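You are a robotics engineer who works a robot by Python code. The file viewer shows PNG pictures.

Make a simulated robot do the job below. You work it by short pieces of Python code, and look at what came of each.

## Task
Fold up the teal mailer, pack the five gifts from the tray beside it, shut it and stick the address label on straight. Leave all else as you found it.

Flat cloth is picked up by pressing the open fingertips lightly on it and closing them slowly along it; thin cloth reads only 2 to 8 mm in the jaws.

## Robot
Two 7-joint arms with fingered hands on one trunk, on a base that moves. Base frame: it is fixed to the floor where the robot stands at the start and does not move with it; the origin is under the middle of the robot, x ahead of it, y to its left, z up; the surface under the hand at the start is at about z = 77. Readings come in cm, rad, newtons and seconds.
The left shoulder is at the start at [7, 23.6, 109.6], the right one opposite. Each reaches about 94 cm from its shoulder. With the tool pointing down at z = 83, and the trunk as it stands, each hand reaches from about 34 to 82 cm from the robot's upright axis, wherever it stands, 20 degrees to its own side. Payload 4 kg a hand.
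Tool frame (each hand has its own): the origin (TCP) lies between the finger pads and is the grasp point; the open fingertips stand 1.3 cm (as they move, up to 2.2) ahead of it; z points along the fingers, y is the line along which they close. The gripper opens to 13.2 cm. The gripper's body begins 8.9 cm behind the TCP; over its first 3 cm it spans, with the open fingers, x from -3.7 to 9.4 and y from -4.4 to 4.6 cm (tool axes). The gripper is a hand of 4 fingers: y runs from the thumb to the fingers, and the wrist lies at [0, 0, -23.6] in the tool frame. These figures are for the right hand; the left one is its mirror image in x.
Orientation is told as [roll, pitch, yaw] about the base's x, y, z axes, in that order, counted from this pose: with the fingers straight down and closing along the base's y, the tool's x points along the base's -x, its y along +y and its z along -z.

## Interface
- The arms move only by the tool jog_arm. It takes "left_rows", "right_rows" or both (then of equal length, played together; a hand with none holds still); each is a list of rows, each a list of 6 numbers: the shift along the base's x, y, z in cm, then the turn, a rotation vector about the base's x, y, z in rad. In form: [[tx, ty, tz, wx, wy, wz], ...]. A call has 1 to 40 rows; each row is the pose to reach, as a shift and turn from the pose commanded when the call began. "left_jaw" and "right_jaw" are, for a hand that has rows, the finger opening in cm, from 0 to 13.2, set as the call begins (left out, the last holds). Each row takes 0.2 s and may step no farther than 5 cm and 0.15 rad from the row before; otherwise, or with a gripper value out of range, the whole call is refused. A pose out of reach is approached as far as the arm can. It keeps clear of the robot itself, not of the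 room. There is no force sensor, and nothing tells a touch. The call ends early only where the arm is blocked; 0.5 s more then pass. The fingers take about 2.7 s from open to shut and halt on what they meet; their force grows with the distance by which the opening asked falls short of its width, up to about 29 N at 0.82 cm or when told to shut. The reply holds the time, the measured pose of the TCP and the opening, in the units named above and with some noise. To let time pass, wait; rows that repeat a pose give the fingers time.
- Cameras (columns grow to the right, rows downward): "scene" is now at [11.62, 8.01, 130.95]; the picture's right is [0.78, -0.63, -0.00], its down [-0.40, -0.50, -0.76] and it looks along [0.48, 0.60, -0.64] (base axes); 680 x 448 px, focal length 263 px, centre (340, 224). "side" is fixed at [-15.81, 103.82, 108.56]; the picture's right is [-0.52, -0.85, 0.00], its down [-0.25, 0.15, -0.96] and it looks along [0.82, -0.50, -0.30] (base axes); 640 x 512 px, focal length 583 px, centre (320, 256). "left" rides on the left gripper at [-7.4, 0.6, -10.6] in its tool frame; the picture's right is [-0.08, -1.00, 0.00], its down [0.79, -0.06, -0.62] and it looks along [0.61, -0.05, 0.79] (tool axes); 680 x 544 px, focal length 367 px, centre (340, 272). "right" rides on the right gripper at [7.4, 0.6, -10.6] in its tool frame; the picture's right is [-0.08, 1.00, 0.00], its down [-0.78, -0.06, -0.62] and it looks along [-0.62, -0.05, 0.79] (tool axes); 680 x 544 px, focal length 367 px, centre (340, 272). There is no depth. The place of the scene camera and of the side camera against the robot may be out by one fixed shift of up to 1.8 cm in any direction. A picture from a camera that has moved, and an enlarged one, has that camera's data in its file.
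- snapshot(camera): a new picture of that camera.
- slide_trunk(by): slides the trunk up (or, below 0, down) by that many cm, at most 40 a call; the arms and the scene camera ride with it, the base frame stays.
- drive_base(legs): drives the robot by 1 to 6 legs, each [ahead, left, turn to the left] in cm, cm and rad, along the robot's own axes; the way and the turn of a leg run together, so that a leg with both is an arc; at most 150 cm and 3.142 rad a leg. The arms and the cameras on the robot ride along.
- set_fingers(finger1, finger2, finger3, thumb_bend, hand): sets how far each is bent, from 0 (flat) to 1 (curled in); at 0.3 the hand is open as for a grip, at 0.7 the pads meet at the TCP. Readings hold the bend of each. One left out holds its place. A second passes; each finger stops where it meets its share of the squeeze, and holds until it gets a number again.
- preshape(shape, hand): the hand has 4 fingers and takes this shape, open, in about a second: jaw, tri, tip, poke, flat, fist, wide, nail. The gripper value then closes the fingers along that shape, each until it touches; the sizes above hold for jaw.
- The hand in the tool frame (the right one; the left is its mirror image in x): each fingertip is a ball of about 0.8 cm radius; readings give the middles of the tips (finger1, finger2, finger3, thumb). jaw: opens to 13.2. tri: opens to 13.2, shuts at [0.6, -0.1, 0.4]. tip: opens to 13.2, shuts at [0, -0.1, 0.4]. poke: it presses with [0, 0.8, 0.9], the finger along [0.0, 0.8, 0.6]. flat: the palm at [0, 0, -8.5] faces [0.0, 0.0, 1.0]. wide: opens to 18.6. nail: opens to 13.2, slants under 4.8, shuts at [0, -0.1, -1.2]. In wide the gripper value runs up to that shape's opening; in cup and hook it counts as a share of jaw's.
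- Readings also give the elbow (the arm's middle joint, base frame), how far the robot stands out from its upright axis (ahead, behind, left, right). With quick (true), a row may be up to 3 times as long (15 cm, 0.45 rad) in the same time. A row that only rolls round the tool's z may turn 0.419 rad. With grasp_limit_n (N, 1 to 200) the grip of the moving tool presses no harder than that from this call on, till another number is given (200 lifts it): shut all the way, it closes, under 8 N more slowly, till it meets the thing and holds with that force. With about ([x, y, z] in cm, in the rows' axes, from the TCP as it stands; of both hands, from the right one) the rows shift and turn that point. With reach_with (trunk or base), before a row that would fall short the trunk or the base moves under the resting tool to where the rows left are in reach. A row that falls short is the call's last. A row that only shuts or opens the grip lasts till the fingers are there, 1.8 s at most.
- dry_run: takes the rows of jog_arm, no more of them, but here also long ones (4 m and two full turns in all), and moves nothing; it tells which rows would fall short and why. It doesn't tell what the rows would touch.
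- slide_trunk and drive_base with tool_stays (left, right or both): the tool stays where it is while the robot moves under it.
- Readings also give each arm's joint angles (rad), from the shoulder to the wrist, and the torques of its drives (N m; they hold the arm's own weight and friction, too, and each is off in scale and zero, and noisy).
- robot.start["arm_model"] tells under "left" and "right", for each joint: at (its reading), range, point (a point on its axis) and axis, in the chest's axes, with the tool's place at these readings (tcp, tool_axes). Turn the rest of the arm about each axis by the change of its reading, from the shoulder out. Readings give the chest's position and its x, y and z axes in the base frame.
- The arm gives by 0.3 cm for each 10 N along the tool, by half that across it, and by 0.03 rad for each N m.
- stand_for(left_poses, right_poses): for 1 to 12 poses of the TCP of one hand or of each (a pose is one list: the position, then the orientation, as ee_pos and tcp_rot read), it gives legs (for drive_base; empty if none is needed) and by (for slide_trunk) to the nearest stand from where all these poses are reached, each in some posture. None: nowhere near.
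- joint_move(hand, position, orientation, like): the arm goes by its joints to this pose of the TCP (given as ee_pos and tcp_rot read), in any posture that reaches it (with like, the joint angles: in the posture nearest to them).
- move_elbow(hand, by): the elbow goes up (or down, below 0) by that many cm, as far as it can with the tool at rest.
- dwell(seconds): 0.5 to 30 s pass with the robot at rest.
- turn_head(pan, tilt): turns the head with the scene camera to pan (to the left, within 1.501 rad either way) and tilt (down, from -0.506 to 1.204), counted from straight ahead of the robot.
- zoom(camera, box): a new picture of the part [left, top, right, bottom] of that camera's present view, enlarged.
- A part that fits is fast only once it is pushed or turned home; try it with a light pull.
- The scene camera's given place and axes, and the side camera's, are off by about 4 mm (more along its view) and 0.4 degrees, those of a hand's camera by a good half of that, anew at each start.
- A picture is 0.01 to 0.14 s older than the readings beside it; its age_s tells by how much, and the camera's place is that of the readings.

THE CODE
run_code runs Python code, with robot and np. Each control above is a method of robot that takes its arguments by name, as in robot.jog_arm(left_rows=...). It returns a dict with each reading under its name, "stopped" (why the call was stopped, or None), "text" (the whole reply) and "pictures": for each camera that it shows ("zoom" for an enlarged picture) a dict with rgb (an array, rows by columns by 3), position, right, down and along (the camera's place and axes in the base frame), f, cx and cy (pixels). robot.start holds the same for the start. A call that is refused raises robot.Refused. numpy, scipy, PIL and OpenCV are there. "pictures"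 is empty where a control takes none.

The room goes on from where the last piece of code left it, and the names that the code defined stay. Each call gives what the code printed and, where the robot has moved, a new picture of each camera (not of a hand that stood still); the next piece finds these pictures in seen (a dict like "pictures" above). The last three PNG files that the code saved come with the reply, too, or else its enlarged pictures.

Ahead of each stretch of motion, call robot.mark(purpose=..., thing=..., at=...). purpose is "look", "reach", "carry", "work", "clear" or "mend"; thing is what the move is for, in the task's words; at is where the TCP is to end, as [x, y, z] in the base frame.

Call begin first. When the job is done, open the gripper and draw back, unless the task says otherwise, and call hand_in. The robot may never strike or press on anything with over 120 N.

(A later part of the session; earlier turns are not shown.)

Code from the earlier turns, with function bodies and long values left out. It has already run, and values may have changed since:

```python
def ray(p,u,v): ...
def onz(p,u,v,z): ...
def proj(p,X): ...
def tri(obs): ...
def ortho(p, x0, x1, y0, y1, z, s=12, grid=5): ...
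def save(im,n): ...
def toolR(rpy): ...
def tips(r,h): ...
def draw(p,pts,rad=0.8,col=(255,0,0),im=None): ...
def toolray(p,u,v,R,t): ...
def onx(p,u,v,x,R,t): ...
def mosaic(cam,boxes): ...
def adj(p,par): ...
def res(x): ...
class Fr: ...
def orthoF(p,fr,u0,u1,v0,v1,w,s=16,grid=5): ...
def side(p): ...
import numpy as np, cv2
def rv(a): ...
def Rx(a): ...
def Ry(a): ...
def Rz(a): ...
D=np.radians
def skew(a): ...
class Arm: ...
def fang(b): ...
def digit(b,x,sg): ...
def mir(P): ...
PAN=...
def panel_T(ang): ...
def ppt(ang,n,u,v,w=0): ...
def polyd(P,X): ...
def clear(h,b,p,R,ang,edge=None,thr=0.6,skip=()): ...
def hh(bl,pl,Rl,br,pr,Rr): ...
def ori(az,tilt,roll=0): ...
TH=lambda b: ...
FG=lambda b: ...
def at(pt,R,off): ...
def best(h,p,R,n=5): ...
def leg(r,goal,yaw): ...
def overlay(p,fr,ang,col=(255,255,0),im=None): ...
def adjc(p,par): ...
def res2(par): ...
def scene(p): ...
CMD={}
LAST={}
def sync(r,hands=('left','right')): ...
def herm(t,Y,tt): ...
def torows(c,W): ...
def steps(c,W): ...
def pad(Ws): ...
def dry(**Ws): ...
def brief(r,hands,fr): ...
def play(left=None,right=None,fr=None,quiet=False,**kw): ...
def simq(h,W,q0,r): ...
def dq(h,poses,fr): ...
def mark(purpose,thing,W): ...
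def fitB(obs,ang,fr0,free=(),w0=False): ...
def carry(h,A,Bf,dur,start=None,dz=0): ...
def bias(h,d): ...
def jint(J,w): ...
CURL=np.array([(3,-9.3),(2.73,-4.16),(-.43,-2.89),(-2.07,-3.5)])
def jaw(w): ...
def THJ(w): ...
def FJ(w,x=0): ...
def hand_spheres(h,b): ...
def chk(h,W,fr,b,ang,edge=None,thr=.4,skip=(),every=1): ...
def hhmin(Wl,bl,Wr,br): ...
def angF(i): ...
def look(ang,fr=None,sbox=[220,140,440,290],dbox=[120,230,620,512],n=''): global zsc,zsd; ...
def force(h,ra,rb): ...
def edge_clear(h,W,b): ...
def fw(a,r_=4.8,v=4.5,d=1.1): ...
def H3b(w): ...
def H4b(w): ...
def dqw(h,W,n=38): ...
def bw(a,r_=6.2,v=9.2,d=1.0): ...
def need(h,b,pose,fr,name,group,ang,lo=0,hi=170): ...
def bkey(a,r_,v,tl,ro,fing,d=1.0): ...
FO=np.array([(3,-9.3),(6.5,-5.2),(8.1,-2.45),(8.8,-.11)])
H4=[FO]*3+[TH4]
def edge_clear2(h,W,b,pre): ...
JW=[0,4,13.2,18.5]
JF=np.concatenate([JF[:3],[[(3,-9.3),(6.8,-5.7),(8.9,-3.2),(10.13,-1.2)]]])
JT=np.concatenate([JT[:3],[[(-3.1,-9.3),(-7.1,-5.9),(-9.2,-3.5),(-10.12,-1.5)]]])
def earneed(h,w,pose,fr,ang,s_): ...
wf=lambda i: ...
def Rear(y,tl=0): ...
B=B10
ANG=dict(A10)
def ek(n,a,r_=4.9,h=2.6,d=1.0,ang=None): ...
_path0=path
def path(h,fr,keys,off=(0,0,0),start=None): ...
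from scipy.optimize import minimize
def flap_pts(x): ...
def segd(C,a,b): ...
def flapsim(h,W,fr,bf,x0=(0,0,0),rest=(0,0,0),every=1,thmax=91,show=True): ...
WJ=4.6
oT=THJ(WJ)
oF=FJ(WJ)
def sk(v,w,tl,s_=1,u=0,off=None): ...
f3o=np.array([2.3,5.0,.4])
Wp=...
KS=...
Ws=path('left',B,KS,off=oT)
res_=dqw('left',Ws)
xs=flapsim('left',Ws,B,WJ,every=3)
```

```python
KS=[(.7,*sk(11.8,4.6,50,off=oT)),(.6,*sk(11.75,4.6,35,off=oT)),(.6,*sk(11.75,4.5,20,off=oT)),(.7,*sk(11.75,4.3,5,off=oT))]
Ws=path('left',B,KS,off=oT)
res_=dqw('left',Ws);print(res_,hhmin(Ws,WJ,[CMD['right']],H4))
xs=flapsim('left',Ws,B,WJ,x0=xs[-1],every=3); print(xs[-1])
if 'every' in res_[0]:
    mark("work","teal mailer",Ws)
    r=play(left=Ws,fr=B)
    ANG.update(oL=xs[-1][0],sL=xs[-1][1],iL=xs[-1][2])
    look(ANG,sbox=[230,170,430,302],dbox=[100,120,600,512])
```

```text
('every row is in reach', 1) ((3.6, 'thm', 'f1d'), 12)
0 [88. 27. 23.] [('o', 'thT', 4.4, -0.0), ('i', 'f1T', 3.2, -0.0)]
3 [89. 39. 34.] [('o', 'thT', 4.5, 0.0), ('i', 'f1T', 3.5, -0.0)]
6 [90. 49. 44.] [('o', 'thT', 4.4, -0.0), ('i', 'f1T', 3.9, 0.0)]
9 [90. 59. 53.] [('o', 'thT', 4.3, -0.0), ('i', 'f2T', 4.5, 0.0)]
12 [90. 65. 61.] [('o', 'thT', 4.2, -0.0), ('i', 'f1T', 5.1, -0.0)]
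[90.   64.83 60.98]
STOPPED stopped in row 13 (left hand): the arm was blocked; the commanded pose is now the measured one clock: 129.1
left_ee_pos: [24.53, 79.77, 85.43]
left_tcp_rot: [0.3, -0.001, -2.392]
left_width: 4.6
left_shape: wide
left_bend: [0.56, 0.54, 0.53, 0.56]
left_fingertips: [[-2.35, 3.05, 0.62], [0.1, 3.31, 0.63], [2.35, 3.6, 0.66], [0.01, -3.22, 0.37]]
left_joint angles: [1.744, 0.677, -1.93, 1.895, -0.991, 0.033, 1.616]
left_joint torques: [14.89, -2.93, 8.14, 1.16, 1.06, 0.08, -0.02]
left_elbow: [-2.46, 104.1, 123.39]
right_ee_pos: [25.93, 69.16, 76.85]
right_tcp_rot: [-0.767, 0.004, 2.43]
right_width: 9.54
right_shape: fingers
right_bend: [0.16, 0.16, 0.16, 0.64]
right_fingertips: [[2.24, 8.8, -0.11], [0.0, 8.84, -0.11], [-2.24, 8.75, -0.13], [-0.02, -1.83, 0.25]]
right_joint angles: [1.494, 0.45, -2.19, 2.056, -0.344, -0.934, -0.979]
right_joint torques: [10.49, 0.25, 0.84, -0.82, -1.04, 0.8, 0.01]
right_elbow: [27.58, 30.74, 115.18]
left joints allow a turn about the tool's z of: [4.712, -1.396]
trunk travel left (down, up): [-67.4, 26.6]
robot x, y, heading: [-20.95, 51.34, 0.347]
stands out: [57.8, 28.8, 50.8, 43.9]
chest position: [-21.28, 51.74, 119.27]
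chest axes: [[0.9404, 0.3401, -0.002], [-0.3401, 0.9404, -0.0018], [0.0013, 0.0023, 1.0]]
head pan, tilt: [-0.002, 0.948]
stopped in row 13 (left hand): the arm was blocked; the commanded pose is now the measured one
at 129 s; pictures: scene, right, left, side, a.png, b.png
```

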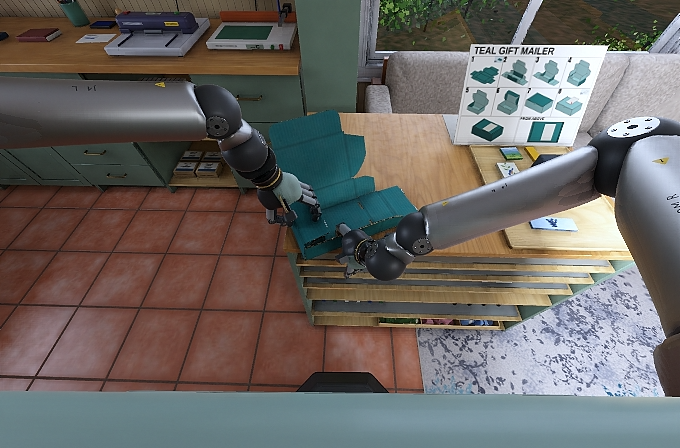

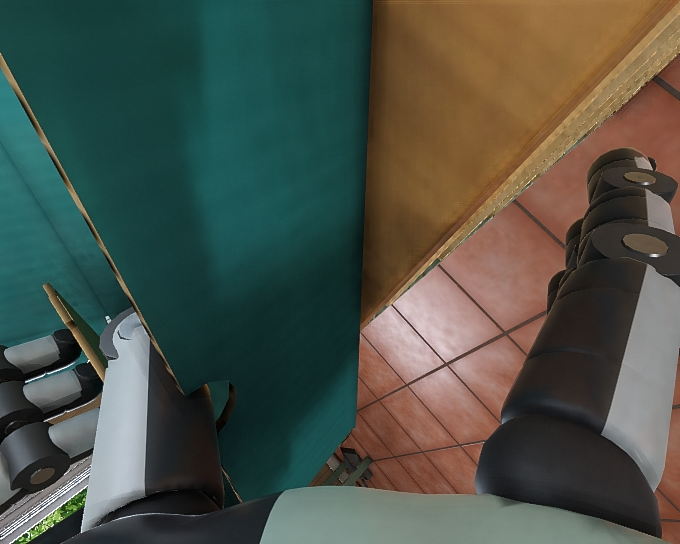

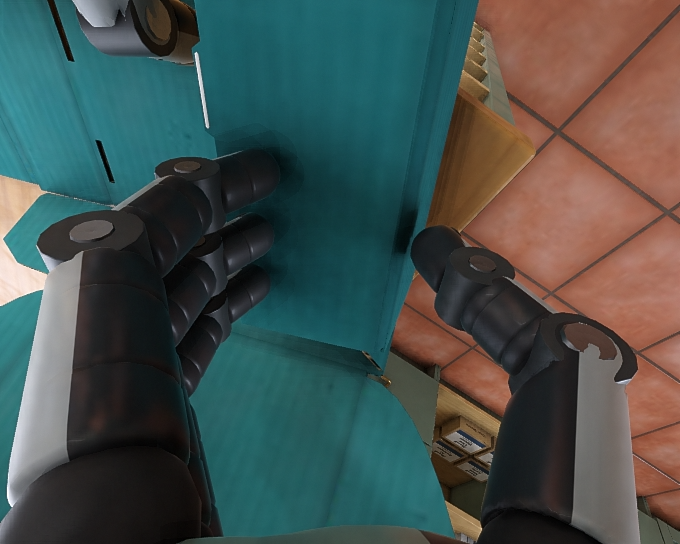

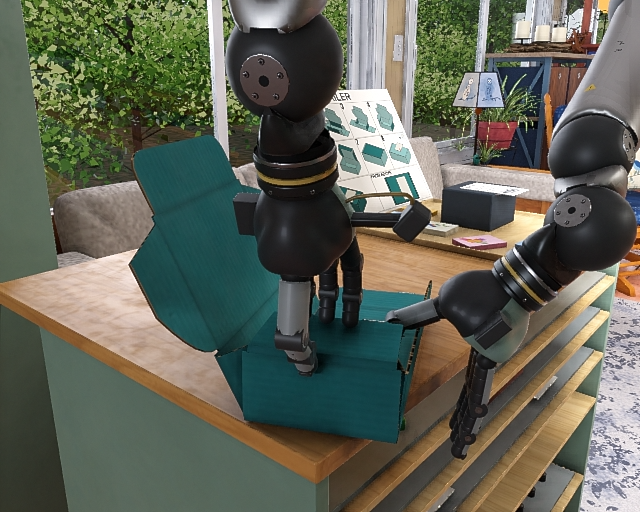

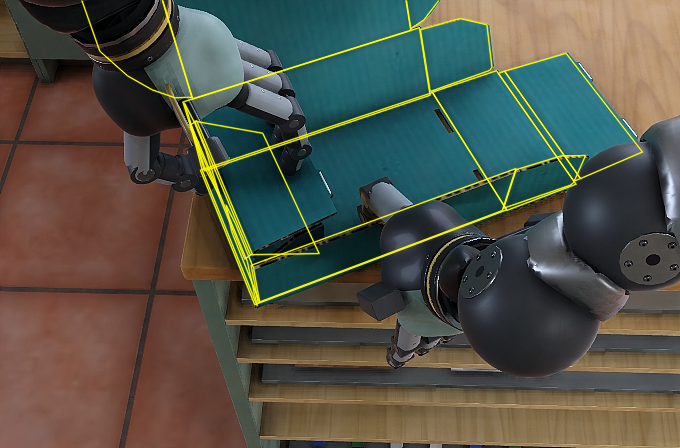

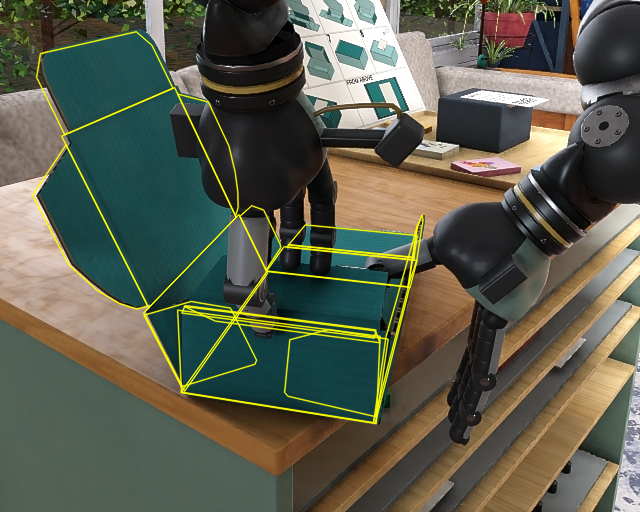

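```python
brief(r,['left','right'],B)
za=robot.zoom(camera="left",box=[230,270,480,470])['pictures']['zoom']
zb=side(robot.zoom(camera="side",box=[200,290,450,490])['pictures']['zoom'])
zc_=scene(robot.zoom(camera="scene",box=[280,205,370,264])['pictures']['zoom'])
save(za['rgb'],'a.png');save(zb['rgb'],'b.png');save(zc_['rgb'],'c.png')
```

```text
left tcp [0.52 8.6  8.43] err [0. 0. 0.] rot err [0. 0. 0.] w 4.6 [0.56, 0.54, 0.53, 0.56]
   tips [[-1.86, 5.53, 8.74], [0.59, 5.25, 8.81], [2.83, 4.94, 8.86], [0.56, 11.57, 7.12]] 
   q [1.744, 0.677, -1.93, 1.895, -0.991, 0.033, 1.616] tq [14.89, -2.93, 8.14, 1.16, 1.06, 0.08, -0.02]
right tcp [-5.78 -0.05 -0.15] err [0.39 0.2  1.32] rot err [-0.03 -1.96 -0.39] w 9.54 [0.16, 0.16, 0.16, 0.64]
   tips [[-11.94, -2.93, -6.17], [-12.19, -0.71, -6.21], [-12.35, 1.53, -6.14], [-4.3, 0.12, 0.94]] 
   q [1.494, 0.45, -2.19, 2.056, -0.344, -0.934, -0.979] tq [10.49, 0.25, 0.84, -0.82, -1.04, 0.8, 0.01]
at 129 s; pictures: a.png, b.png, c.png
```

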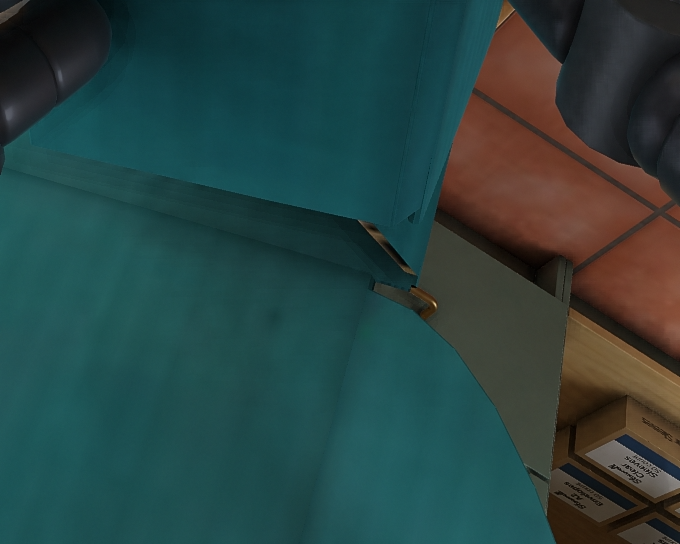

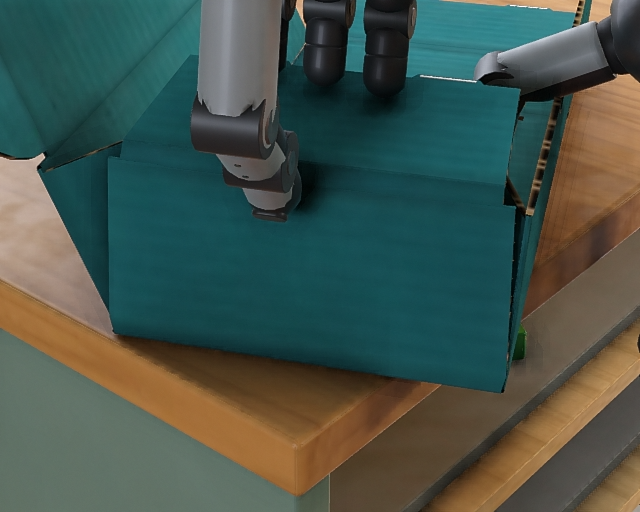

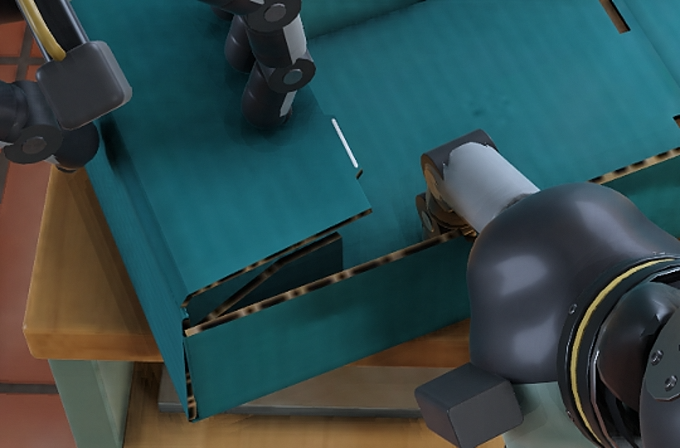

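```python
CMD['right']=(B.w([-6.05,-.03,-.35]),toolR(r['right_tcp_rot']))
RQ=ori(90,45,-90); print(RQ)
if RQ[0,1]>0: RQ=ori(90,45,90)
ANG.update(front=84,back=63,eFL=138,eBL=125,oL=93,sL=42,iL=38,eFR=-2,eBR=-2)
W1=path('right',B,[(1.2,(-5.5,-1.5,8.6),None),(1.3,(-4,-14,11),Rx(D(22))@Ry(-D(18))@ori(180,0)),(1.1,(.4,-23,5.5),RQ)])
chk('right',W1[1:],B,H4,ANG,(99,99),thr=.6); print(edge_clear('right',W1[1:],H4),hhmin([CMD['left']],WJ,W1,H4))
oW=np.array([0,0,-1.3])
W2=path('right',B,[(.8,(.5,-17.5,3.1),RQ),(1.4,(.5,-10.2,3.1),RQ)],off=oW,start=W1[-1])
for i,w in enumerate(W2): print(i,earneed('right',18.5,w,B,ANG,-1),clear('right',18.5,B.l(w[0]),B.R.T@w[1],ANG,thr=.6,skip=('eFR','eBR')))
print(dqw('right',W1+W2))
```

```text
[[-0.   -1.    0.  ]
 [-0.71  0.    0.71]
 [-0.71  0.   -0.71]]
(0.93, 'f1T', 2) ((4.3, 'thm', 'f1d'), 2)
0 [None, None] {}
1 [None, None] {}
2 [None, None] {}
3 [(np.float64(-6.0), 'eFR', 'f3d', [-12.5, -16.9]), None] {}
4 [(np.float64(3.0), 'eFR', 'f3d', [-12.9, -15.8]), (np.float64(4.0), 'eBR', 'thd', [12.2, -17.7])] {}
5 [(np.float64(11.0), 'eFR', 'f2m', [-12.4, -17.2]), (np.float64(13.0), 'eBR', 'thm', [12.4, -16.8])] {}
6 [(np.float64(21.0), 'eFR', 'f2m', [-12.9, -16.5]), (np.float64(28.0), 'eBR', 'thm', [12.7, -16.9])] {}
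7 [(np.float64(30.0), 'eFR', 'f2m', [-12.9, -15.2]), (np.float64(38.0), 'eBR', 'thm', [12.7, -15.7])] {'front': ('f3d', 0.3)}
8 [(np.float64(161.0), 'eFR', 'f3d', [-12.9, -10.0]), (np.float64(48.0), 'eBR', 'thp', [12.8, -15.8])] {'front': ('f3d', -0.37)}
9 [(np.float64(161.0), 'eFR', 'f3m', [-13.5, -10.3]), (np.float64(55.0), 'eBR', 'thm', [12.7, -14.2])] {'front': ('f3m', -0.8), 'back': ('thd', 0.27)}
10 [(np.float64(161.0), 'eFR', 'f3m', [-13.5, -10.6]), (np.float64(161.0), 'eBR', 'thd', [12.2, -9.3])] {'front': ('f3m', -0.94), 'back': ('thd', 0.03)}
('every row is in reach', 1)
at 129 s; pictures: scene, side
```

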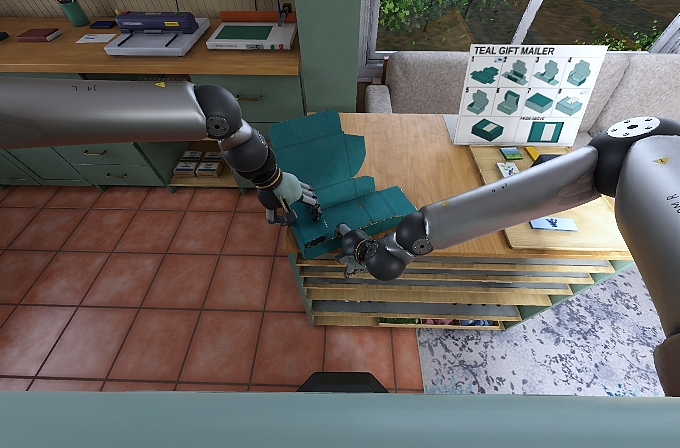

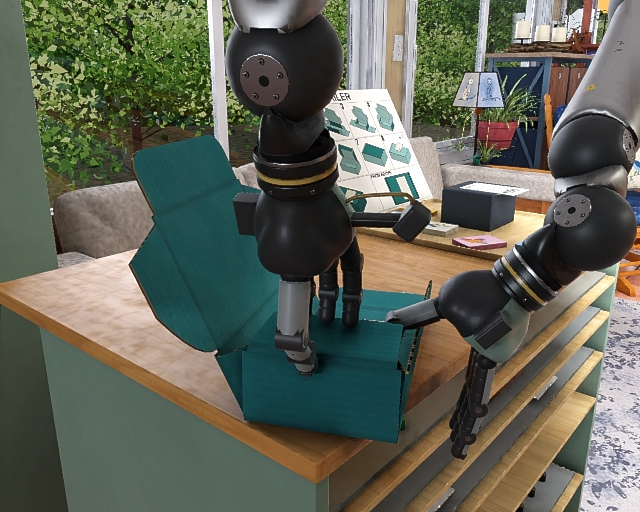

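```python
import inspect
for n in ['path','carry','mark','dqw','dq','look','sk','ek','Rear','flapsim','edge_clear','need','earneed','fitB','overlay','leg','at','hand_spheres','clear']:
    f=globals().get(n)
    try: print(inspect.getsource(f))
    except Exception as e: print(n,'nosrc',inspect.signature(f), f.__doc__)
print(H4,FO)
print(len(W1),len(W2))
for p,R in W1[::3]+[W1[-1]]: print(B.l(p).round(1), (B.R.T@R)[:,2].round(2),(B.R.T@R)[:,1].round(2))
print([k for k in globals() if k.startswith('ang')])
```

```text
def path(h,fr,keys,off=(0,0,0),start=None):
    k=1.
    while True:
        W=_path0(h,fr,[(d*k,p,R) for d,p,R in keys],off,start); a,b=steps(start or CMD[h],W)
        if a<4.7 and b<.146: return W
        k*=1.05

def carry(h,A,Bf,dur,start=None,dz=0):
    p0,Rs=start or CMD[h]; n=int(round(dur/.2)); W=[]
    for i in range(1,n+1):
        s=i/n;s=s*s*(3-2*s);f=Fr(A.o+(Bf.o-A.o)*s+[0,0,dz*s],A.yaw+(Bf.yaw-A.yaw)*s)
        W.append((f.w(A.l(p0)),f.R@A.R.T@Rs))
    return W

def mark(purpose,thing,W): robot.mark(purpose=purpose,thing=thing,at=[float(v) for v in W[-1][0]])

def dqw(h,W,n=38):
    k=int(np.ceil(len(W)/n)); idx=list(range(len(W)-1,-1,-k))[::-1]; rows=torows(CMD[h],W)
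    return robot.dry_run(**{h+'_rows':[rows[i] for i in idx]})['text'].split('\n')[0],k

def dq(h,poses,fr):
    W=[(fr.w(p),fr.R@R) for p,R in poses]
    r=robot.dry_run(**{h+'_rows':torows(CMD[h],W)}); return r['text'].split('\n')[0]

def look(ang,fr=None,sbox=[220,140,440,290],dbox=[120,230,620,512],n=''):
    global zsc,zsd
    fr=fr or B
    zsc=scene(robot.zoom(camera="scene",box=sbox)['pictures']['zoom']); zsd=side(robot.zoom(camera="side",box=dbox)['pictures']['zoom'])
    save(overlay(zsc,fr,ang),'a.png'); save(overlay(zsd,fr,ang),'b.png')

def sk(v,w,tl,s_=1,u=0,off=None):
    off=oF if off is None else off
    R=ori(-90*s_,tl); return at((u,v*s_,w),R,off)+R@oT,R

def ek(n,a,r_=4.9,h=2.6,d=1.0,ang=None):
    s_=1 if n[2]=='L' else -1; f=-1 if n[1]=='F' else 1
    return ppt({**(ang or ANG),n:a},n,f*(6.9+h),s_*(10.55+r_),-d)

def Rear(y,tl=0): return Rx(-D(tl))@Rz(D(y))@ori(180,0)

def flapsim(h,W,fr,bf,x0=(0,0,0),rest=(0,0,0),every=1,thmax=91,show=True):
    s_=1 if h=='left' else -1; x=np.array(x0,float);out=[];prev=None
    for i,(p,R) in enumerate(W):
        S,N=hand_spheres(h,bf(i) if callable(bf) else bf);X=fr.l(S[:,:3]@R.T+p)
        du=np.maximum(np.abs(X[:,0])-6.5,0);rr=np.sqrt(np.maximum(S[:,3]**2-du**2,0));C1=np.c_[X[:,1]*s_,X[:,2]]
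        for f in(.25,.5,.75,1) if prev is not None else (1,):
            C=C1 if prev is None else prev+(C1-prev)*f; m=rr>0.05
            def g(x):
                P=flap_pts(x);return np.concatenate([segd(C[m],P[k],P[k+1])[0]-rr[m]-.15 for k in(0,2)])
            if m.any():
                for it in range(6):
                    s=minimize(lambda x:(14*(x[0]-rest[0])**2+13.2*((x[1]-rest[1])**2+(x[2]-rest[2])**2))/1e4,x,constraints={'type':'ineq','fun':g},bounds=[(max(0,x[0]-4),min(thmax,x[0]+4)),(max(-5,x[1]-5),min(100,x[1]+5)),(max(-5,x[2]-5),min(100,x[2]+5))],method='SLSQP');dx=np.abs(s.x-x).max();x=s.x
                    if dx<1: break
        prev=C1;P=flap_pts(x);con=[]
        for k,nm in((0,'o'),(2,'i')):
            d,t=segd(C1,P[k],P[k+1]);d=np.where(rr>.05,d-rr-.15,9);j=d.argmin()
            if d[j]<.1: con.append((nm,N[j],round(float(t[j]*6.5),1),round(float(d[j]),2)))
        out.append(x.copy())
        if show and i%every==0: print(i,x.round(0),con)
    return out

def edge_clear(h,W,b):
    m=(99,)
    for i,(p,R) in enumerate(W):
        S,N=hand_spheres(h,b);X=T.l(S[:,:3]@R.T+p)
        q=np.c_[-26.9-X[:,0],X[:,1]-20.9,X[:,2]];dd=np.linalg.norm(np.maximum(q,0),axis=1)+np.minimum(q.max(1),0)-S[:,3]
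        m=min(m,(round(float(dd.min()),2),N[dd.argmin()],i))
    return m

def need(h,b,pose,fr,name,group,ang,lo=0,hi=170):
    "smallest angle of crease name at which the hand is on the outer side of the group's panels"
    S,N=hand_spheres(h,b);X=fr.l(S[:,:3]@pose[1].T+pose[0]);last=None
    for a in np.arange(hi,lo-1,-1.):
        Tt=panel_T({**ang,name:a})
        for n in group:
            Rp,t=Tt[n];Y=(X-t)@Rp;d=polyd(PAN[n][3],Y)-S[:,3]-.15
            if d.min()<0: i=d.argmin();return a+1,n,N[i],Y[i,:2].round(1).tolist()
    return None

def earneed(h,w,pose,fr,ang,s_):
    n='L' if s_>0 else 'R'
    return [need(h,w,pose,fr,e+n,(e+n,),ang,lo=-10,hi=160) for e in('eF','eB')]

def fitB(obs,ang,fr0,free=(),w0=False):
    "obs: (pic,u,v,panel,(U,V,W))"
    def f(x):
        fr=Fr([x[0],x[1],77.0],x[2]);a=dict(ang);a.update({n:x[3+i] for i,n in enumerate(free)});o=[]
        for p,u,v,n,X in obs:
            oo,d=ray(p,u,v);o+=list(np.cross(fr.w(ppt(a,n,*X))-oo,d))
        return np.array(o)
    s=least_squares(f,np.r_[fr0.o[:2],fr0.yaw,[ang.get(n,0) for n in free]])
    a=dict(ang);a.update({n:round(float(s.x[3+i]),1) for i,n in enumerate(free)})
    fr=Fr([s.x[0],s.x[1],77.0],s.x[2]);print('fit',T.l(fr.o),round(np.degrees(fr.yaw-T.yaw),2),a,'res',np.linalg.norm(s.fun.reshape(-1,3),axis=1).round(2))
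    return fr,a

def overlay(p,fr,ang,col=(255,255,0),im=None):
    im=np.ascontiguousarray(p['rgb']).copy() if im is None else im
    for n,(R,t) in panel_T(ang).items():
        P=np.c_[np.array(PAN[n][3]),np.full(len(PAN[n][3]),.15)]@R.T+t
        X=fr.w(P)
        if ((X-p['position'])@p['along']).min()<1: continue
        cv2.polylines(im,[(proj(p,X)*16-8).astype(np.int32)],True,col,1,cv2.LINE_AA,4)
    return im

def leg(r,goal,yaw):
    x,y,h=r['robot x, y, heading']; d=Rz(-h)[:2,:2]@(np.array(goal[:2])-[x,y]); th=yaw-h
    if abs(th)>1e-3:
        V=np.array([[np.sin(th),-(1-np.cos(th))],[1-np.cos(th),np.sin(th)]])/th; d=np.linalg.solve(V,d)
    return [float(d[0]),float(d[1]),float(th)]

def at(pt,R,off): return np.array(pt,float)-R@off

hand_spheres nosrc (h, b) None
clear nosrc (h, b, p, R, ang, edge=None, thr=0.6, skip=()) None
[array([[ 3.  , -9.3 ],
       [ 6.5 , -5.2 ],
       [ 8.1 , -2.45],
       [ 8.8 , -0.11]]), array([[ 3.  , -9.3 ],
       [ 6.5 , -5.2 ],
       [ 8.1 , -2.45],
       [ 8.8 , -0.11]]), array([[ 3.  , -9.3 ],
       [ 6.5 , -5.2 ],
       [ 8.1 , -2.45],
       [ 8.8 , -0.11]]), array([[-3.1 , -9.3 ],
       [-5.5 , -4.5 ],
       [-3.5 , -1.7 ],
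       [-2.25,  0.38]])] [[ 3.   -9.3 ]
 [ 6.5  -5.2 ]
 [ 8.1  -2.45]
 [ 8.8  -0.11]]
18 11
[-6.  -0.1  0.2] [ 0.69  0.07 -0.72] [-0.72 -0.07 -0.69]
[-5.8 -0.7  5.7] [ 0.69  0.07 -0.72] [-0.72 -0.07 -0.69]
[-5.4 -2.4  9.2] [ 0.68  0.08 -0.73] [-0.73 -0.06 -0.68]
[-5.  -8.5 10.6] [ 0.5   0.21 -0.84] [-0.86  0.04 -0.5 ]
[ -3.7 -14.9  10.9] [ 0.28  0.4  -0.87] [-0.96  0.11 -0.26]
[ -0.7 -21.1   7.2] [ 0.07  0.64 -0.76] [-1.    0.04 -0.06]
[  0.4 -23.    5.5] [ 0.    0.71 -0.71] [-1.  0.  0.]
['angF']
at 129 s; pictures: none, as the robot has not moved
```

```python
print(angF, ANG)
zsc=scene(robot.zoom(camera="scene",box=[230,150,450,302])['pictures']['zoom']); zsd=side(robot.zoom(camera="side",box=[100,120,600,512])['pictures']['zoom'])
pl=robot.snapshot(camera='left')['pictures']['left']; pr=robot.snapshot(camera='right')['pictures']['right']
save(zsc['rgb'],'a.png'); save(zsd['rgb'],'b.png'); save(np.hstack([pl['rgb'],pr['rgb']]),'c.png')
print(LAST['r']['text'])
```

```text
<function angF at 0x7f1433471940> {'front': 84, 'back': 63, 'lid': 0.7, 'eBL': 125, 'eFL': 138, 'eFR': -2, 'eBR': -2, 'oL': 93, 'sL': 42, 'iL': 38}
clock: 129.1
left_ee_pos: [24.53, 79.77, 85.43]
left_tcp_rot: [0.3, -0.001, -2.392]
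left_width: 4.6
left_shape: wide
left_bend: [0.56, 0.54, 0.53, 0.56]
left_fingertips: [[-2.35, 3.05, 0.62], [0.1, 3.31, 0.63], [2.35, 3.6, 0.66], [0.01, -3.22, 0.37]]
left_joint angles: [1.744, 0.677, -1.93, 1.895, -0.991, 0.033, 1.616]
left_joint torques: [14.89, -2.93, 8.14, 1.16, 1.06, 0.08, -0.02]
left_elbow: [-2.46, 104.1, 123.39]
right_ee_pos: [25.93, 69.16, 76.85]
right_tcp_rot: [-0.767, 0.004, 2.43]
right_width: 9.54
right_shape: fingers
right_bend: [0.16, 0.16, 0.16, 0.64]
right_fingertips: [[2.24, 8.8, -0.11], [0.0, 8.84, -0.11], [-2.24, 8.75, -0.13], [-0.02, -1.83, 0.25]]
right_joint angles: [1.494, 0.45, -2.19, 2.056, -0.344, -0.934, -0.979]
right_joint torques: [10.49, 0.25, 0.84, -0.82, -1.04, 0.8, 0.01]
right_elbow: [27.58, 30.74, 115.18]
left joints allow a turn about the tool's z of: [4.712, -1.396]
trunk travel left (down, up): [-67.4, 26.6]
robot x, y, heading: [-20.95, 51.34, 0.347]
stands out: [57.8, 28.8, 50.8, 43.9]
chest position: [-21.28, 51.74, 119.27]
chest axes: [[0.9404, 0.3401, -0.002], [-0.3401, 0.9404, -0.0018], [0.0013, 0.0023, 1.0]]
head pan, tilt: [-0.002, 0.948]
stopped in row 13 (left hand): the arm was blocked; the commanded pose is now the measured one
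at 129 s; pictures: a.png, b.png, c.png
```

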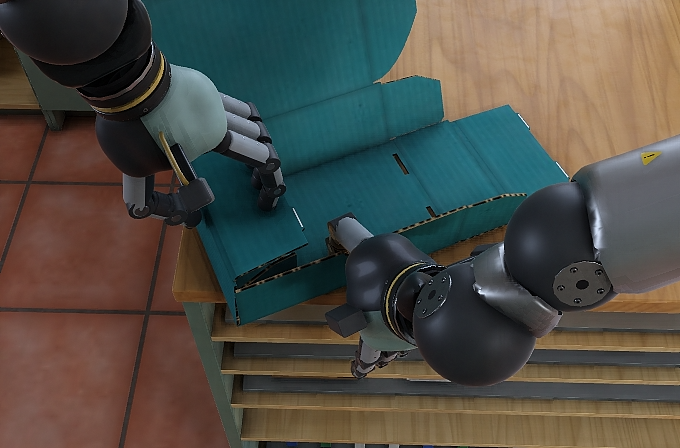

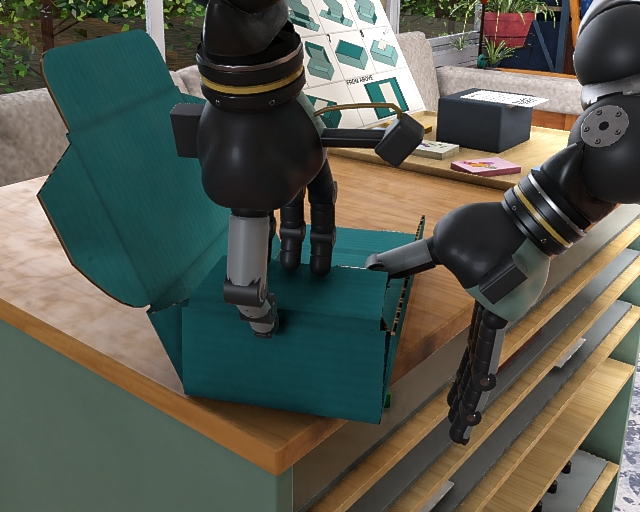

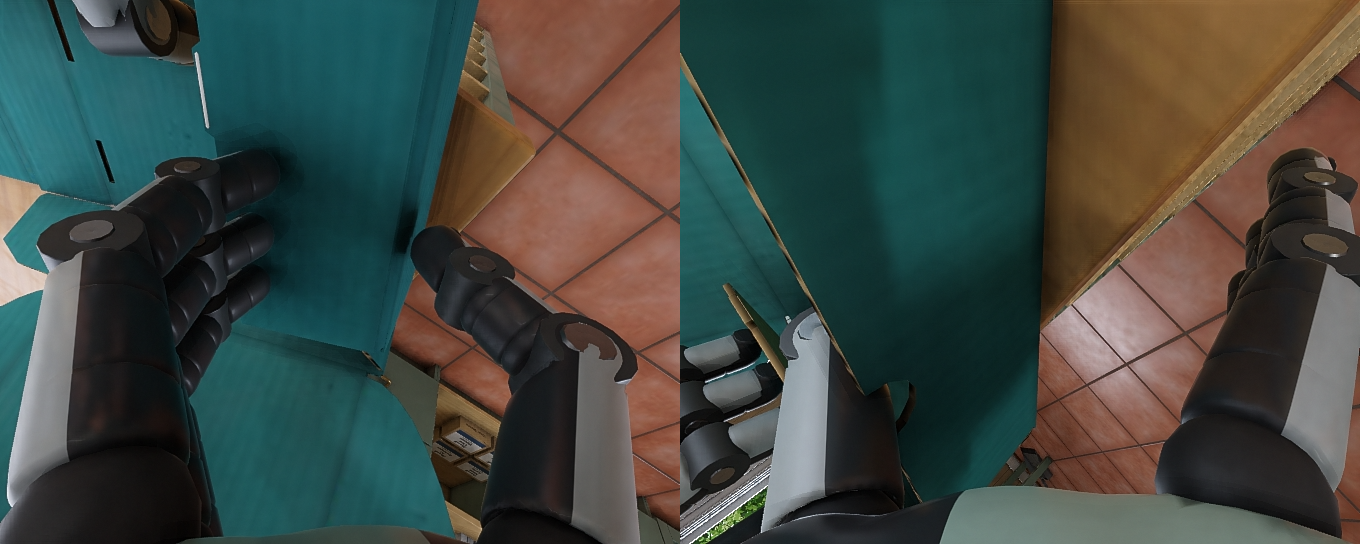

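```python
ks=list(globals().keys()); print(ks[-90:])
for p,R in W2: print(B.l(p).round(2), (B.R.T@R)[:,2].round(2))
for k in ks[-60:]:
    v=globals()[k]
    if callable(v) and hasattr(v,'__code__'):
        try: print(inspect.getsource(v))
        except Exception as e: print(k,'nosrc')
print(JW,JF,JT)
```

```text
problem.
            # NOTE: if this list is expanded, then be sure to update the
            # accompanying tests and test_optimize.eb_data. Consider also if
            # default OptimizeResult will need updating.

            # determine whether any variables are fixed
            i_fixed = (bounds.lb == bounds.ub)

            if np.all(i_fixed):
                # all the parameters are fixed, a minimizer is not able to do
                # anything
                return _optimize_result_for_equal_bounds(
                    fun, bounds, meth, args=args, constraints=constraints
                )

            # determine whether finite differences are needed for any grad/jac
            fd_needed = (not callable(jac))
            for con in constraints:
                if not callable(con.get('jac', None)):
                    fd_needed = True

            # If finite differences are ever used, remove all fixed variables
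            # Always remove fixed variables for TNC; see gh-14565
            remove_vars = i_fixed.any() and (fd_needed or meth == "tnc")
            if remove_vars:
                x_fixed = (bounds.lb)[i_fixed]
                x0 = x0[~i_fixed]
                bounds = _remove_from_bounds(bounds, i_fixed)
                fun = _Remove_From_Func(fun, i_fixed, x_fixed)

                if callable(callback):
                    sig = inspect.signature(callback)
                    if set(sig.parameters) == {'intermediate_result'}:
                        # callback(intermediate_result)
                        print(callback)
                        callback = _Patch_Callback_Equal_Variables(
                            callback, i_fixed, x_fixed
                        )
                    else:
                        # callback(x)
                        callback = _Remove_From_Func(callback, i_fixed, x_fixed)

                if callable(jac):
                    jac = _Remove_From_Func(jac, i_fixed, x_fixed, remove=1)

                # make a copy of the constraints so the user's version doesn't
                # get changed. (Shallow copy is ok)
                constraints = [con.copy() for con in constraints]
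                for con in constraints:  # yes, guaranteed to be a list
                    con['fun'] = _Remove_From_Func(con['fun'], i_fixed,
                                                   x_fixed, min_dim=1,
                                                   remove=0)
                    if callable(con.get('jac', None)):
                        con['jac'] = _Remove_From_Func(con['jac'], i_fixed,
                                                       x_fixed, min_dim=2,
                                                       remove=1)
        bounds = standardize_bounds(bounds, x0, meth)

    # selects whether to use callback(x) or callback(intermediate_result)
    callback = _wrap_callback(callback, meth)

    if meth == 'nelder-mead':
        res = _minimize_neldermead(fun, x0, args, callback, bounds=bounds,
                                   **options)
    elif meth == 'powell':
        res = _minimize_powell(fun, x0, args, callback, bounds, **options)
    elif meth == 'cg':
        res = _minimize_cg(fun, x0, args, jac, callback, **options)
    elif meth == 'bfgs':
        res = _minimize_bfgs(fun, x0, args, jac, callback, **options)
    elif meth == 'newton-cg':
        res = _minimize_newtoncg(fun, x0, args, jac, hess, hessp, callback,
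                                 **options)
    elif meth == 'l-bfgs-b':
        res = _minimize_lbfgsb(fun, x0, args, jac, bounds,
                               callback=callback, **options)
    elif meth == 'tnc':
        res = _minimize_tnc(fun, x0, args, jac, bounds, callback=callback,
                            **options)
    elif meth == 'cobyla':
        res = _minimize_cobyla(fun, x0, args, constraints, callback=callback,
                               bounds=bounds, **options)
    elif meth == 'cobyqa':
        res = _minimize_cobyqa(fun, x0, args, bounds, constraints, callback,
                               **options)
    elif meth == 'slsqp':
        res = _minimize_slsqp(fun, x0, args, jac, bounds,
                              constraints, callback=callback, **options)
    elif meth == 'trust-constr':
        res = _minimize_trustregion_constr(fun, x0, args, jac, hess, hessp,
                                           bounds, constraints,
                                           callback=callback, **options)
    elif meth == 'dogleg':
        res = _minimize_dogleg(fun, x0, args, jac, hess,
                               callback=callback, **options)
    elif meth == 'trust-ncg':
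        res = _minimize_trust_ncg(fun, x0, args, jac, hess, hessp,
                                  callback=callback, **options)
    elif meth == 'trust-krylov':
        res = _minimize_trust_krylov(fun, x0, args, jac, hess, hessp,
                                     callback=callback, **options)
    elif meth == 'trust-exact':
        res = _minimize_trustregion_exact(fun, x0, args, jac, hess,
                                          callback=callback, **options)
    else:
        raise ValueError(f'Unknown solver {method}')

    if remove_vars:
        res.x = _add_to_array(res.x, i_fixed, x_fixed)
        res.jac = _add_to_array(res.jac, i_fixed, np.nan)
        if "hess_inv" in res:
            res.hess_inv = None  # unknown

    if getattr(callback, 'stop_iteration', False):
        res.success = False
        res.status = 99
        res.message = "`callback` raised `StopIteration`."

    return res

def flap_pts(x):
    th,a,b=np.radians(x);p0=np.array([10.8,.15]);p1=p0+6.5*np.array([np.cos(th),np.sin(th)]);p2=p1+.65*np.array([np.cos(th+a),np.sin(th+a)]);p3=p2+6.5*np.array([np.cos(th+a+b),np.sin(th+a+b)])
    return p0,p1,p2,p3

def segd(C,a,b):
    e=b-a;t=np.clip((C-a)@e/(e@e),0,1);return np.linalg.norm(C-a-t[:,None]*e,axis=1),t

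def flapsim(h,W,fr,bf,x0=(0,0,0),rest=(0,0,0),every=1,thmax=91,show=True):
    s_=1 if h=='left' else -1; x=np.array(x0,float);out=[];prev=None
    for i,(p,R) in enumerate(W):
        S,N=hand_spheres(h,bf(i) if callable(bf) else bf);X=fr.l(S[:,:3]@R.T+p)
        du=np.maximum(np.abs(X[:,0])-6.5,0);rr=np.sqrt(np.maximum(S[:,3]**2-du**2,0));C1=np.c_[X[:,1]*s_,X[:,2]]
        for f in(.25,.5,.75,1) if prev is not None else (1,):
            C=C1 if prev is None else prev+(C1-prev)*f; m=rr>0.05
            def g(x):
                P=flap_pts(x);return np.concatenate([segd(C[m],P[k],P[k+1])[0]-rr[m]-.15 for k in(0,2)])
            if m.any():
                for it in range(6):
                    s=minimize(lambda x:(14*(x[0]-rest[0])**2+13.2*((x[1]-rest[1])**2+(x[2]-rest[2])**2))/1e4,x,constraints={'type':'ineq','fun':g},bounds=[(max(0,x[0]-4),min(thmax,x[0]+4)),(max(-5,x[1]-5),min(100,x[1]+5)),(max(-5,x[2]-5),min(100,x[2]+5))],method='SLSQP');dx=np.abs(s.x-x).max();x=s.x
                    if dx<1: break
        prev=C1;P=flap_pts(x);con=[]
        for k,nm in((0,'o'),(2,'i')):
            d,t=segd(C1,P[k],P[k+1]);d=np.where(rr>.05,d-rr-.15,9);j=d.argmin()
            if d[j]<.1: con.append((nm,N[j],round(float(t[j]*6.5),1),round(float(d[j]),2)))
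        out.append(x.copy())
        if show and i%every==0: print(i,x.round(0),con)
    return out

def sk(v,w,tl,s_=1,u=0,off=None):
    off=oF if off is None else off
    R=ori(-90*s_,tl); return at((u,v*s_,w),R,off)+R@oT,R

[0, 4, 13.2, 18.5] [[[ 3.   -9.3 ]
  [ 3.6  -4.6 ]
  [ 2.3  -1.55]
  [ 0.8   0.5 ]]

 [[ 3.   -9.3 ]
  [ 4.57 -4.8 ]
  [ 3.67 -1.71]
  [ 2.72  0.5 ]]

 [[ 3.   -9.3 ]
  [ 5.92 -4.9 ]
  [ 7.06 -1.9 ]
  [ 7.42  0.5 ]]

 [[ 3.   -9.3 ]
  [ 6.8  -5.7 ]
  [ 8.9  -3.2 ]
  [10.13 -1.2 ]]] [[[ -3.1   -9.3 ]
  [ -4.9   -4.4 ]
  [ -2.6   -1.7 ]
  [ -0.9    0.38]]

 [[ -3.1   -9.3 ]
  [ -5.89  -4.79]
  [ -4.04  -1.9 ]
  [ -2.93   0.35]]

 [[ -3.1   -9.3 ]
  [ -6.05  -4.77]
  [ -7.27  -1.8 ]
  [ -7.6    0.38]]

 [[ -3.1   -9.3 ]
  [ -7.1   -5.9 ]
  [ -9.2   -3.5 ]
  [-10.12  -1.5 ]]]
at 129 s; pictures: none, as the robot has not moved
```

```python
for p,R in W2: print(B.l(p).round(2), (B.R.T@R)[:,2].round(2))
print([k for k in ks[-70:]])
FB=[0.0,.16,.3]; FS=np.array([JF[3],FO,JF[2]]); TS=np.array([JT[3],(JT[3]*.47+JT[2]*.53),JT[2]])
def fshape(b,S=FS): return np.array([[np.interp(b,FB,S[:,i,k]) for k in range(2)] for i in range(4)])
def shp(b): return [fshape(b[0]),fshape(b[1]),fshape(b[2]),fshape(b[3],TS)]
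def wall_need(h,b,p,R,name,per=False):
    S,N=hand_spheres(h,b);X=S[:,:3]@R.T+p;res={}
    for dg in ('f1','f2','f3','th'):
        m=np.array([n.startswith(dg) for n in N])
        for a in np.arange(120,40,-.5):
            Rp,t=panel_T({name:a})[name];Y=(X[m]-t)@Rp;d=polyd(PAN[name][3],Y)-S[m,3]-.15
            if d.min()<0: i=d.argmin();res[dg]=(a+.5,np.array(N)[m][i],Y[i,:2].round(1).tolist());break
    return res
for vc in(-11,-10.2,-9.5):
  for bb in (0,.16,.22,.26,.3):
    b=shp([bb]*4); c=np.array([0,vc,3.1]); p=c-RQ@np.array([0,0,-0.2])
    print(vc,bb,wall_need('right',b,p,RQ,'front'),wall_need('right',b,p,RQ,'back'))
```

```text
[  0.41 -22.24   4.98] [ 0.    0.71 -0.71]
[  0.45 -20.43   3.84] [ 0.    0.71 -0.71]
[  0.48 -18.31   2.7 ] [ 0.    0.71 -0.71]
[  0.5  -16.58   2.18] [ 0.    0.71 -0.71]
[  0.51 -15.23   2.18] [ 0.    0.71 -0.71]
[  0.51 -13.82   2.18] [ 0.    0.71 -0.71]
[  0.51 -12.44   2.18] [ 0.    0.71 -0.71]
[  0.51 -11.21   2.18] [ 0.    0.71 -0.71]
[  0.5  -10.2    2.18] [ 0.    0.71 -0.71]
[ 0.5  -9.53  2.18] [ 0.    0.71 -0.71]
[ 0.5  -9.28  2.18] [ 0.    0.71 -0.71]
['azb', 'W1', 'W2', 'W3', 'W4', 'W5', 'RH', 'oH', 'need', 'F3', 'F1', 'bkey', 'K4', 'nd', 'cR', 'W0', 'res_', 's', 'f', 'B8', 'A8', 'Rr', 'pr', 'TH4', 'H4', 'm', 'rRfree', 'edge_clear2', 'c0', 'Rc', 'ok', 'W4a', 'K4b', 'W4b', 'zl_', 'ANG', 'Re', 'sg', 'B9', 'A9', 'earneed', 'oE', 'Rear', 'Wa', 'Wb', 'wf', 'tp', 'f3', 'zc_', 'B10', 'A10', 'obs', 'ek', 'zc1', '_path0', 'minimize', 'flap_pts', 'segd', 'flapsim', 'WJ', 'oT', 'oF', 'sk', 'Wp', 'KS', 'Ws', 'f3o', 'RQ', 'oW', 'inspect']
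-11 0 {'f3': (np.float64(79.0), np.str_('f3d'), [-13.9, -11.5])} {}
-11 0.16 {'f2': (np.float64(71.0), np.str_('f2T'), [-10.3, -10.9]), 'f3': (np.float64(90.5), np.str_('f3d'), [-13.1, -11.0])} {'th': (np.float64(69.5), np.str_('thT'), [10.5, -11.2])}
-11 0.22 {'f2': (np.float64(82.0), np.str_('f2T'), [-9.8, -10.8]), 'f3': (np.float64(95.0), np.str_('f3d'), [-12.8, -10.8])} {'th': (np.float64(80.0), np.str_('thT'), [10.0, -10.9])}
-11 0.26 {'f2': (np.float64(91.0), np.str_('f2T'), [-9.5, -10.6]), 'f3': (np.float64(98.5), np.str_('f3d'), [-12.7, -10.7])} {'th': (np.float64(87.5), np.str_('thT'), [9.7, -10.8])}
-11 0.3 {'f2': (np.float64(100.5), np.str_('f2T'), [-9.2, -10.5]), 'f3': (np.float64(101.5), np.str_('f3d'), [-12.5, -10.6])} {'th': (np.float64(96.0), np.str_('thT'), [9.4, -10.6])}
-10.2 0 {'f2': (np.float64(61.0), np.str_('f2d'), [-11.9, -11.4]), 'f3': (np.float64(83.5), np.str_('f3d'), [-13.8, -10.7])} {'th': (np.float64(58.5), np.str_('thT'), [11.9, -11.1])}
-10.2 0.16 {'f2': (np.float64(79.5), np.str_('f2d'), [-11.1, -11.2]), 'f3': (np.float64(93.0), np.str_('f3m'), [-13.7, -10.8])} {'th': (np.float64(78.5), np.str_('thd'), [10.8, -10.9])}
-10.2 0.22 {'f2': (np.float64(89.0), np.str_('f2d'), [-11.3, -11.6]), 'f3': (np.float64(97.0), np.str_('f3m'), [-13.5, -10.7])} {'th': (np.float64(86.5), np.str_('thd'), [11.4, -11.7])}
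-10.2 0.26 {'f2': (np.float64(95.0), np.str_('f2d'), [-11.1, -11.5]), 'f3': (np.float64(99.5), np.str_('f3m'), [-13.4, -10.6])} {'th': (np.float64(93.0), np.str_('thd'), [11.1, -11.5])}
-10.2 0.3 {'f1': (np.float64(86.0), np.str_('f1T'), [-7.8, -11.3]), 'f2': (np.float64(101.5), np.str_('f2d'), [-9.8, -10.3]), 'f3': (np.float64(102.0), np.str_('f3m'), [-13.3, -10.5])} {'th': (np.float64(99.0), np.str_('thd'), [10.9, -11.3])}
-9.5 0 {'f2': (np.float64(75.5), np.str_('f2d'), [-12.3, -11.6]), 'f3': (np.float64(84.5), np.str_('f3m'), [-14.3, -10.6])} {'th': (np.float64(67.0), np.str_('thd'), [12.4, -11.4])}
-9.5 0.16 {'f1': (np.float64(53.5), np.str_('f1T'), [-9.0, -11.1]), 'f2': (np.float64(89.5), np.str_('f2d'), [-11.5, -11.1]), 'f3': (np.float64(93.5), np.str_('f3m'), [-13.7, -10.1])} {'th': (np.float64(88.0), np.str_('thd'), [11.6, -11.2])}
-9.5 0.22 {'f1': (np.float64(70.5), np.str_('f1T'), [-8.4, -10.9]), 'f2': (np.float64(96.5), np.str_('f2d'), [-11.2, -10.9]), 'f3': (np.float64(97.0), np.str_('f3m'), [-13.5, -10.0])} {'th': (np.float64(94.5), np.str_('thd'), [11.2, -11.0])}
-9.5 0.26 {'f1': (np.float64(90.5), np.str_('f1T'), [-7.9, -10.8]), 'f2': (np.float64(101.0), np.str_('f2d'), [-11.0, -10.8]), 'f3': (np.float64(99.5), np.str_('f3m'), [-13.4, -9.9])} {'th': (np.float64(99.0), np.str_('thd'), [11.0, -10.8])}
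-9.5 0.3 {'f1': (np.float64(120.5), np.str_('f1T'), [-7.4, -10.6]), 'f2': (np.float64(106.0), np.str_('f2d'), [-10.9, -10.7]), 'f3': (np.float64(102.0), np.str_('f3m'), [-13.3, -9.8])} {'th': (np.float64(103.5), np.str_('thd'), [10.8, -10.6])}
at 129 s; pictures: none, as the robot has not moved
```

```python
def lang(J): d=np.diff(J,axis=0); return np.arctan2(d[:,0],d[:,1]),np.linalg.norm(d,axis=1)
def fcurl(b):
    a0,l0=lang(JF[0]);a1,l1=lang(CURL);t=(b-.7)/.3;a=a0+(a1-a0)*t;l=l0+(l1-l0)*t
    return np.vstack([JF[0][0],JF[0][0]+np.cumsum(np.c_[l*np.sin(a),l*np.cos(a)],0)])
print(fcurl(.8).round(2),fcurl(.78).round(2))
def H5(b3,bt,b1=.8): return [fcurl(b1),fcurl(b1),fshape(b3),fshape(bt,TS)]
def earcam(h,b,p,R,ang,n):
    S,N=hand_spheres(h,b);X=S[:,:3]@R.T+p;dg='th' if n[1]=='B' else 'f3';m=np.array([k.startswith(dg) for k in N])
    for a in np.arange(90,-20,-1.):
        Rp,t=panel_T({**ang,n:a})[n];Y=(X[m]-t)@Rp;d=polyd(PAN[n][3],Y)-S[m,3]-.15
        if d.min()<0: i=d.argmin();return a+1,str(np.array(N)[m][i]),Y[i,:2].round(1).tolist()
for vc in(-11,-10,-9):
  for bb in (0,.1,.16,.22,.26):
    b=H5(bb,bb); p=np.array([.3,vc,2.3])
    print(vc,bb,{k:(float(v[0]),str(v[1]),v[2]) for k,v in {**wall_need('right',b,p,RQ,'front'),**wall_need('right',b,p,RQ,'back')}.items()},'ear@88',earcam('right',b,p,RQ,{'front':88},'eFR'),earcam('right',b,p,RQ,{'back':88},'eBR'))
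for vc in np.arange(-18,-9.9,1):
    b=H5(0,0); p=np.array([.5,vc,2.6])
    print(vc,earcam('right',b,p,RQ,{'front':74},'eFR'),earcam('right',b,p,RQ,{'back':63},'eBR'),clear('right',b,p,RQ,{'front':74,'back':63},thr=.4))
```

```text
[[ 3.   -9.3 ]
 [ 3.33 -4.44]
 [ 1.26 -1.8 ]
 [-0.73 -0.7 ]] [[ 3.   -9.3 ]
 [ 3.38 -4.47]
 [ 1.46 -1.74]
 [-0.47 -0.43]]
-11 0 {'f3': (80.5, 'f3d', [-13.1, -11.6])} ear@88 (np.float64(8.0), 'f3m', [-13.6, -12.1]) (np.float64(12.0), 'thm', [13.2, -15.0])
-11 0.1 {'f3': (88.5, 'f3d', [-12.6, -11.3])} ear@88 (np.float64(91.0), 'f3d', [-12.6, -9.5]) (np.float64(19.0), 'thm', [13.0, -14.7])
-11 0.16 {'f3': (93.0, 'f3d', [-12.4, -11.1]), 'th': (56.5, 'thT', [10.2, -11.4])} ear@88 (np.float64(91.0), 'f3d', [-12.4, -9.8]) (np.float64(22.0), 'thp', [13.3, -15.3])
-11 0.22 {'f3': (98.5, 'f3d', [-12.1, -10.9]), 'th': (69.0, 'thT', [9.6, -11.1])} ear@88 (np.float64(91.0), 'f3d', [-12.3, -10.3]) (np.float64(26.0), 'thp', [13.2, -15.2])
-11 0.26 {'f3': (102.5, 'f3d', [-12.0, -10.8]), 'th': (77.5, 'thT', [9.2, -10.9])} ear@88 (np.float64(91.0), 'f3d', [-12.1, -10.6]) (np.float64(29.0), 'thp', [13.1, -15.2])
-10 0 {'f3': (88.5, 'f3m', [-13.6, -11.2]), 'th': (52.0, 'thT', [11.6, -11.1])} ear@88 (np.float64(37.0), 'f3m', [-13.6, -10.6]) (np.float64(20.0), 'thp', [13.7, -14.6])
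-10 0.1 {'f3': (94.0, 'f3m', [-13.2, -10.9]), 'th': (64.5, 'thd', [10.9, -11.1])} ear@88 (np.float64(91.0), 'f3m', [-13.3, -10.2]) (np.float64(27.0), 'thp', [13.5, -14.4])
-10 0.16 {'f3': (97.0, 'f3m', [-13.0, -10.8]), 'th': (71.5, 'thd', [10.4, -10.8])} ear@88 (np.float64(91.0), 'f3m', [-13.1, -10.4]) (np.float64(31.0), 'thp', [13.3, -14.3])
-10 0.22 {'f3': (101.0, 'f3m', [-12.8, -10.6]), 'th': (83.0, 'thd', [10.8, -11.6])} ear@88 (np.float64(91.0), 'f3m', [-12.9, -10.8]) (np.float64(35.0), 'thp', [13.2, -14.2])
-10 0.26 {'f3': (103.5, 'f3m', [-12.7, -10.5]), 'th': (90.0, 'thd', [10.5, -11.4])} ear@88 (np.float64(91.0), 'f3m', [-12.8, -11.0]) (np.float64(91.0), 'thd', [10.5, -9.7])
-9 0 {'f3': (94.0, 'f3m', [-14.1, -10.8]), 'th': (70.0, 'thd', [12.1, -11.5])} ear@88 (np.float64(91.0), 'f3m', [-13.6, -9.8]) (np.float64(28.0), 'thp', [13.7, -13.6])
-9 0.1 {'f3': (98.5, 'f3m', [-13.8, -10.6]), 'th': (80.0, 'thd', [11.4, -11.1])} ear@88 (np.float64(91.0), 'f3m', [-13.9, -10.8]) (np.float64(37.0), 'thp', [13.5, -13.4])
-9 0.16 {'f3': (100.5, 'f3m', [-13.6, -10.4]), 'th': (85.5, 'thd', [11.0, -10.8])} ear@88 (np.float64(91.0), 'f3m', [-13.7, -11.0]) (np.float64(43.0), 'thm', [12.8, -12.4])
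-9 0.22 {'f3': (103.5, 'f3m', [-13.5, -10.3]), 'th': (92.0, 'thd', [10.6, -10.6])} ear@88 (np.float64(91.0), 'f3m', [-13.6, -11.3]) (np.float64(91.0), 'thd', [10.7, -9.5])
-9 0.26 {'f3': (105.5, 'f3m', [-13.5, -10.2]), 'th': (96.5, 'thd', [10.4, -10.4])} ear@88 (np.float64(91.0), 'f3m', [-13.5, -11.5]) (np.float64(91.0), 'thd', [10.5, -9.7])
-18.0 (np.float64(-7.0), 'f3T', [-12.4, -17.3]) None {'iR': ('f1T', 0.37)}
-17.0 (np.float64(-2.0), 'f3d', [-12.7, -16.7]) None {'eFR': ('f3d', 0.16), 'iR': ('f1T', 0.37)}
-16.0 (np.float64(2.0), 'f3d', [-12.7, -15.7]) (np.float64(-5.0), 'thd', [12.0, -17.6]) {'eFR': ('f3d', -0.14), 'sR': ('f1T', 0.38), 'iR': ('f1T', 0.37)}
-15.0 (np.float64(14.0), 'f3d', [-13.4, -15.6]) (np.float64(4.0), 'thd', [12.6, -17.5]) {'eBR': ('thd', -0.18), 'eFR': ('f3d', -0.5), 'oR': ('f1T', 0.37), 'sR': ('f1T', 0.38)}
-14.0 (np.float64(22.0), 'f3d', [-13.4, -14.5]) (np.float64(9.0), 'thd', [12.6, -16.4]) {'eBR': ('thd', -0.63), 'eFR': ('f3d', -0.75), 'oR': ('f1T', 0.37)}
-13.0 (np.float64(30.0), 'f3d', [-13.4, -13.4]) (np.float64(17.0), 'thm', [12.7, -16.0]) {'eBR': ('thd', -1.0), 'eFR': ('f3d', -0.78), 'oR': ('f1T', 0.37)}
-12.0 (np.float64(45.0), 'f3d', [-13.4, -12.3]) (np.float64(28.0), 'thm', [13.1, -16.6]) {'eBR': ('thd', -1.04), 'eFR': ('f3d', -0.83), 'oR': ('f1T', 0.37)}
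-11.0 (np.float64(91.0), 'f3d', [-13.1, -10.3]) (np.float64(40.0), 'thm', [13.1, -15.6]) {'front': ('f3d', -0.29), 'eBR': ('thd', -1.04), 'eFR': ('f3d', -0.86), 'oR': ('f1T', 0.37)}
-10.0 (np.float64(91.0), 'f3d', [-13.4, -10.9]) (np.float64(51.0), 'thm', [13.1, -14.7]) {'front': ('f3d', -0.96), 'eBR': ('thd', -1.04), 'eFR': ('f3d', -0.9), 'oR': ('f1T', 0.37)}
at 129 s; pictures: none, as the robot has not moved
```

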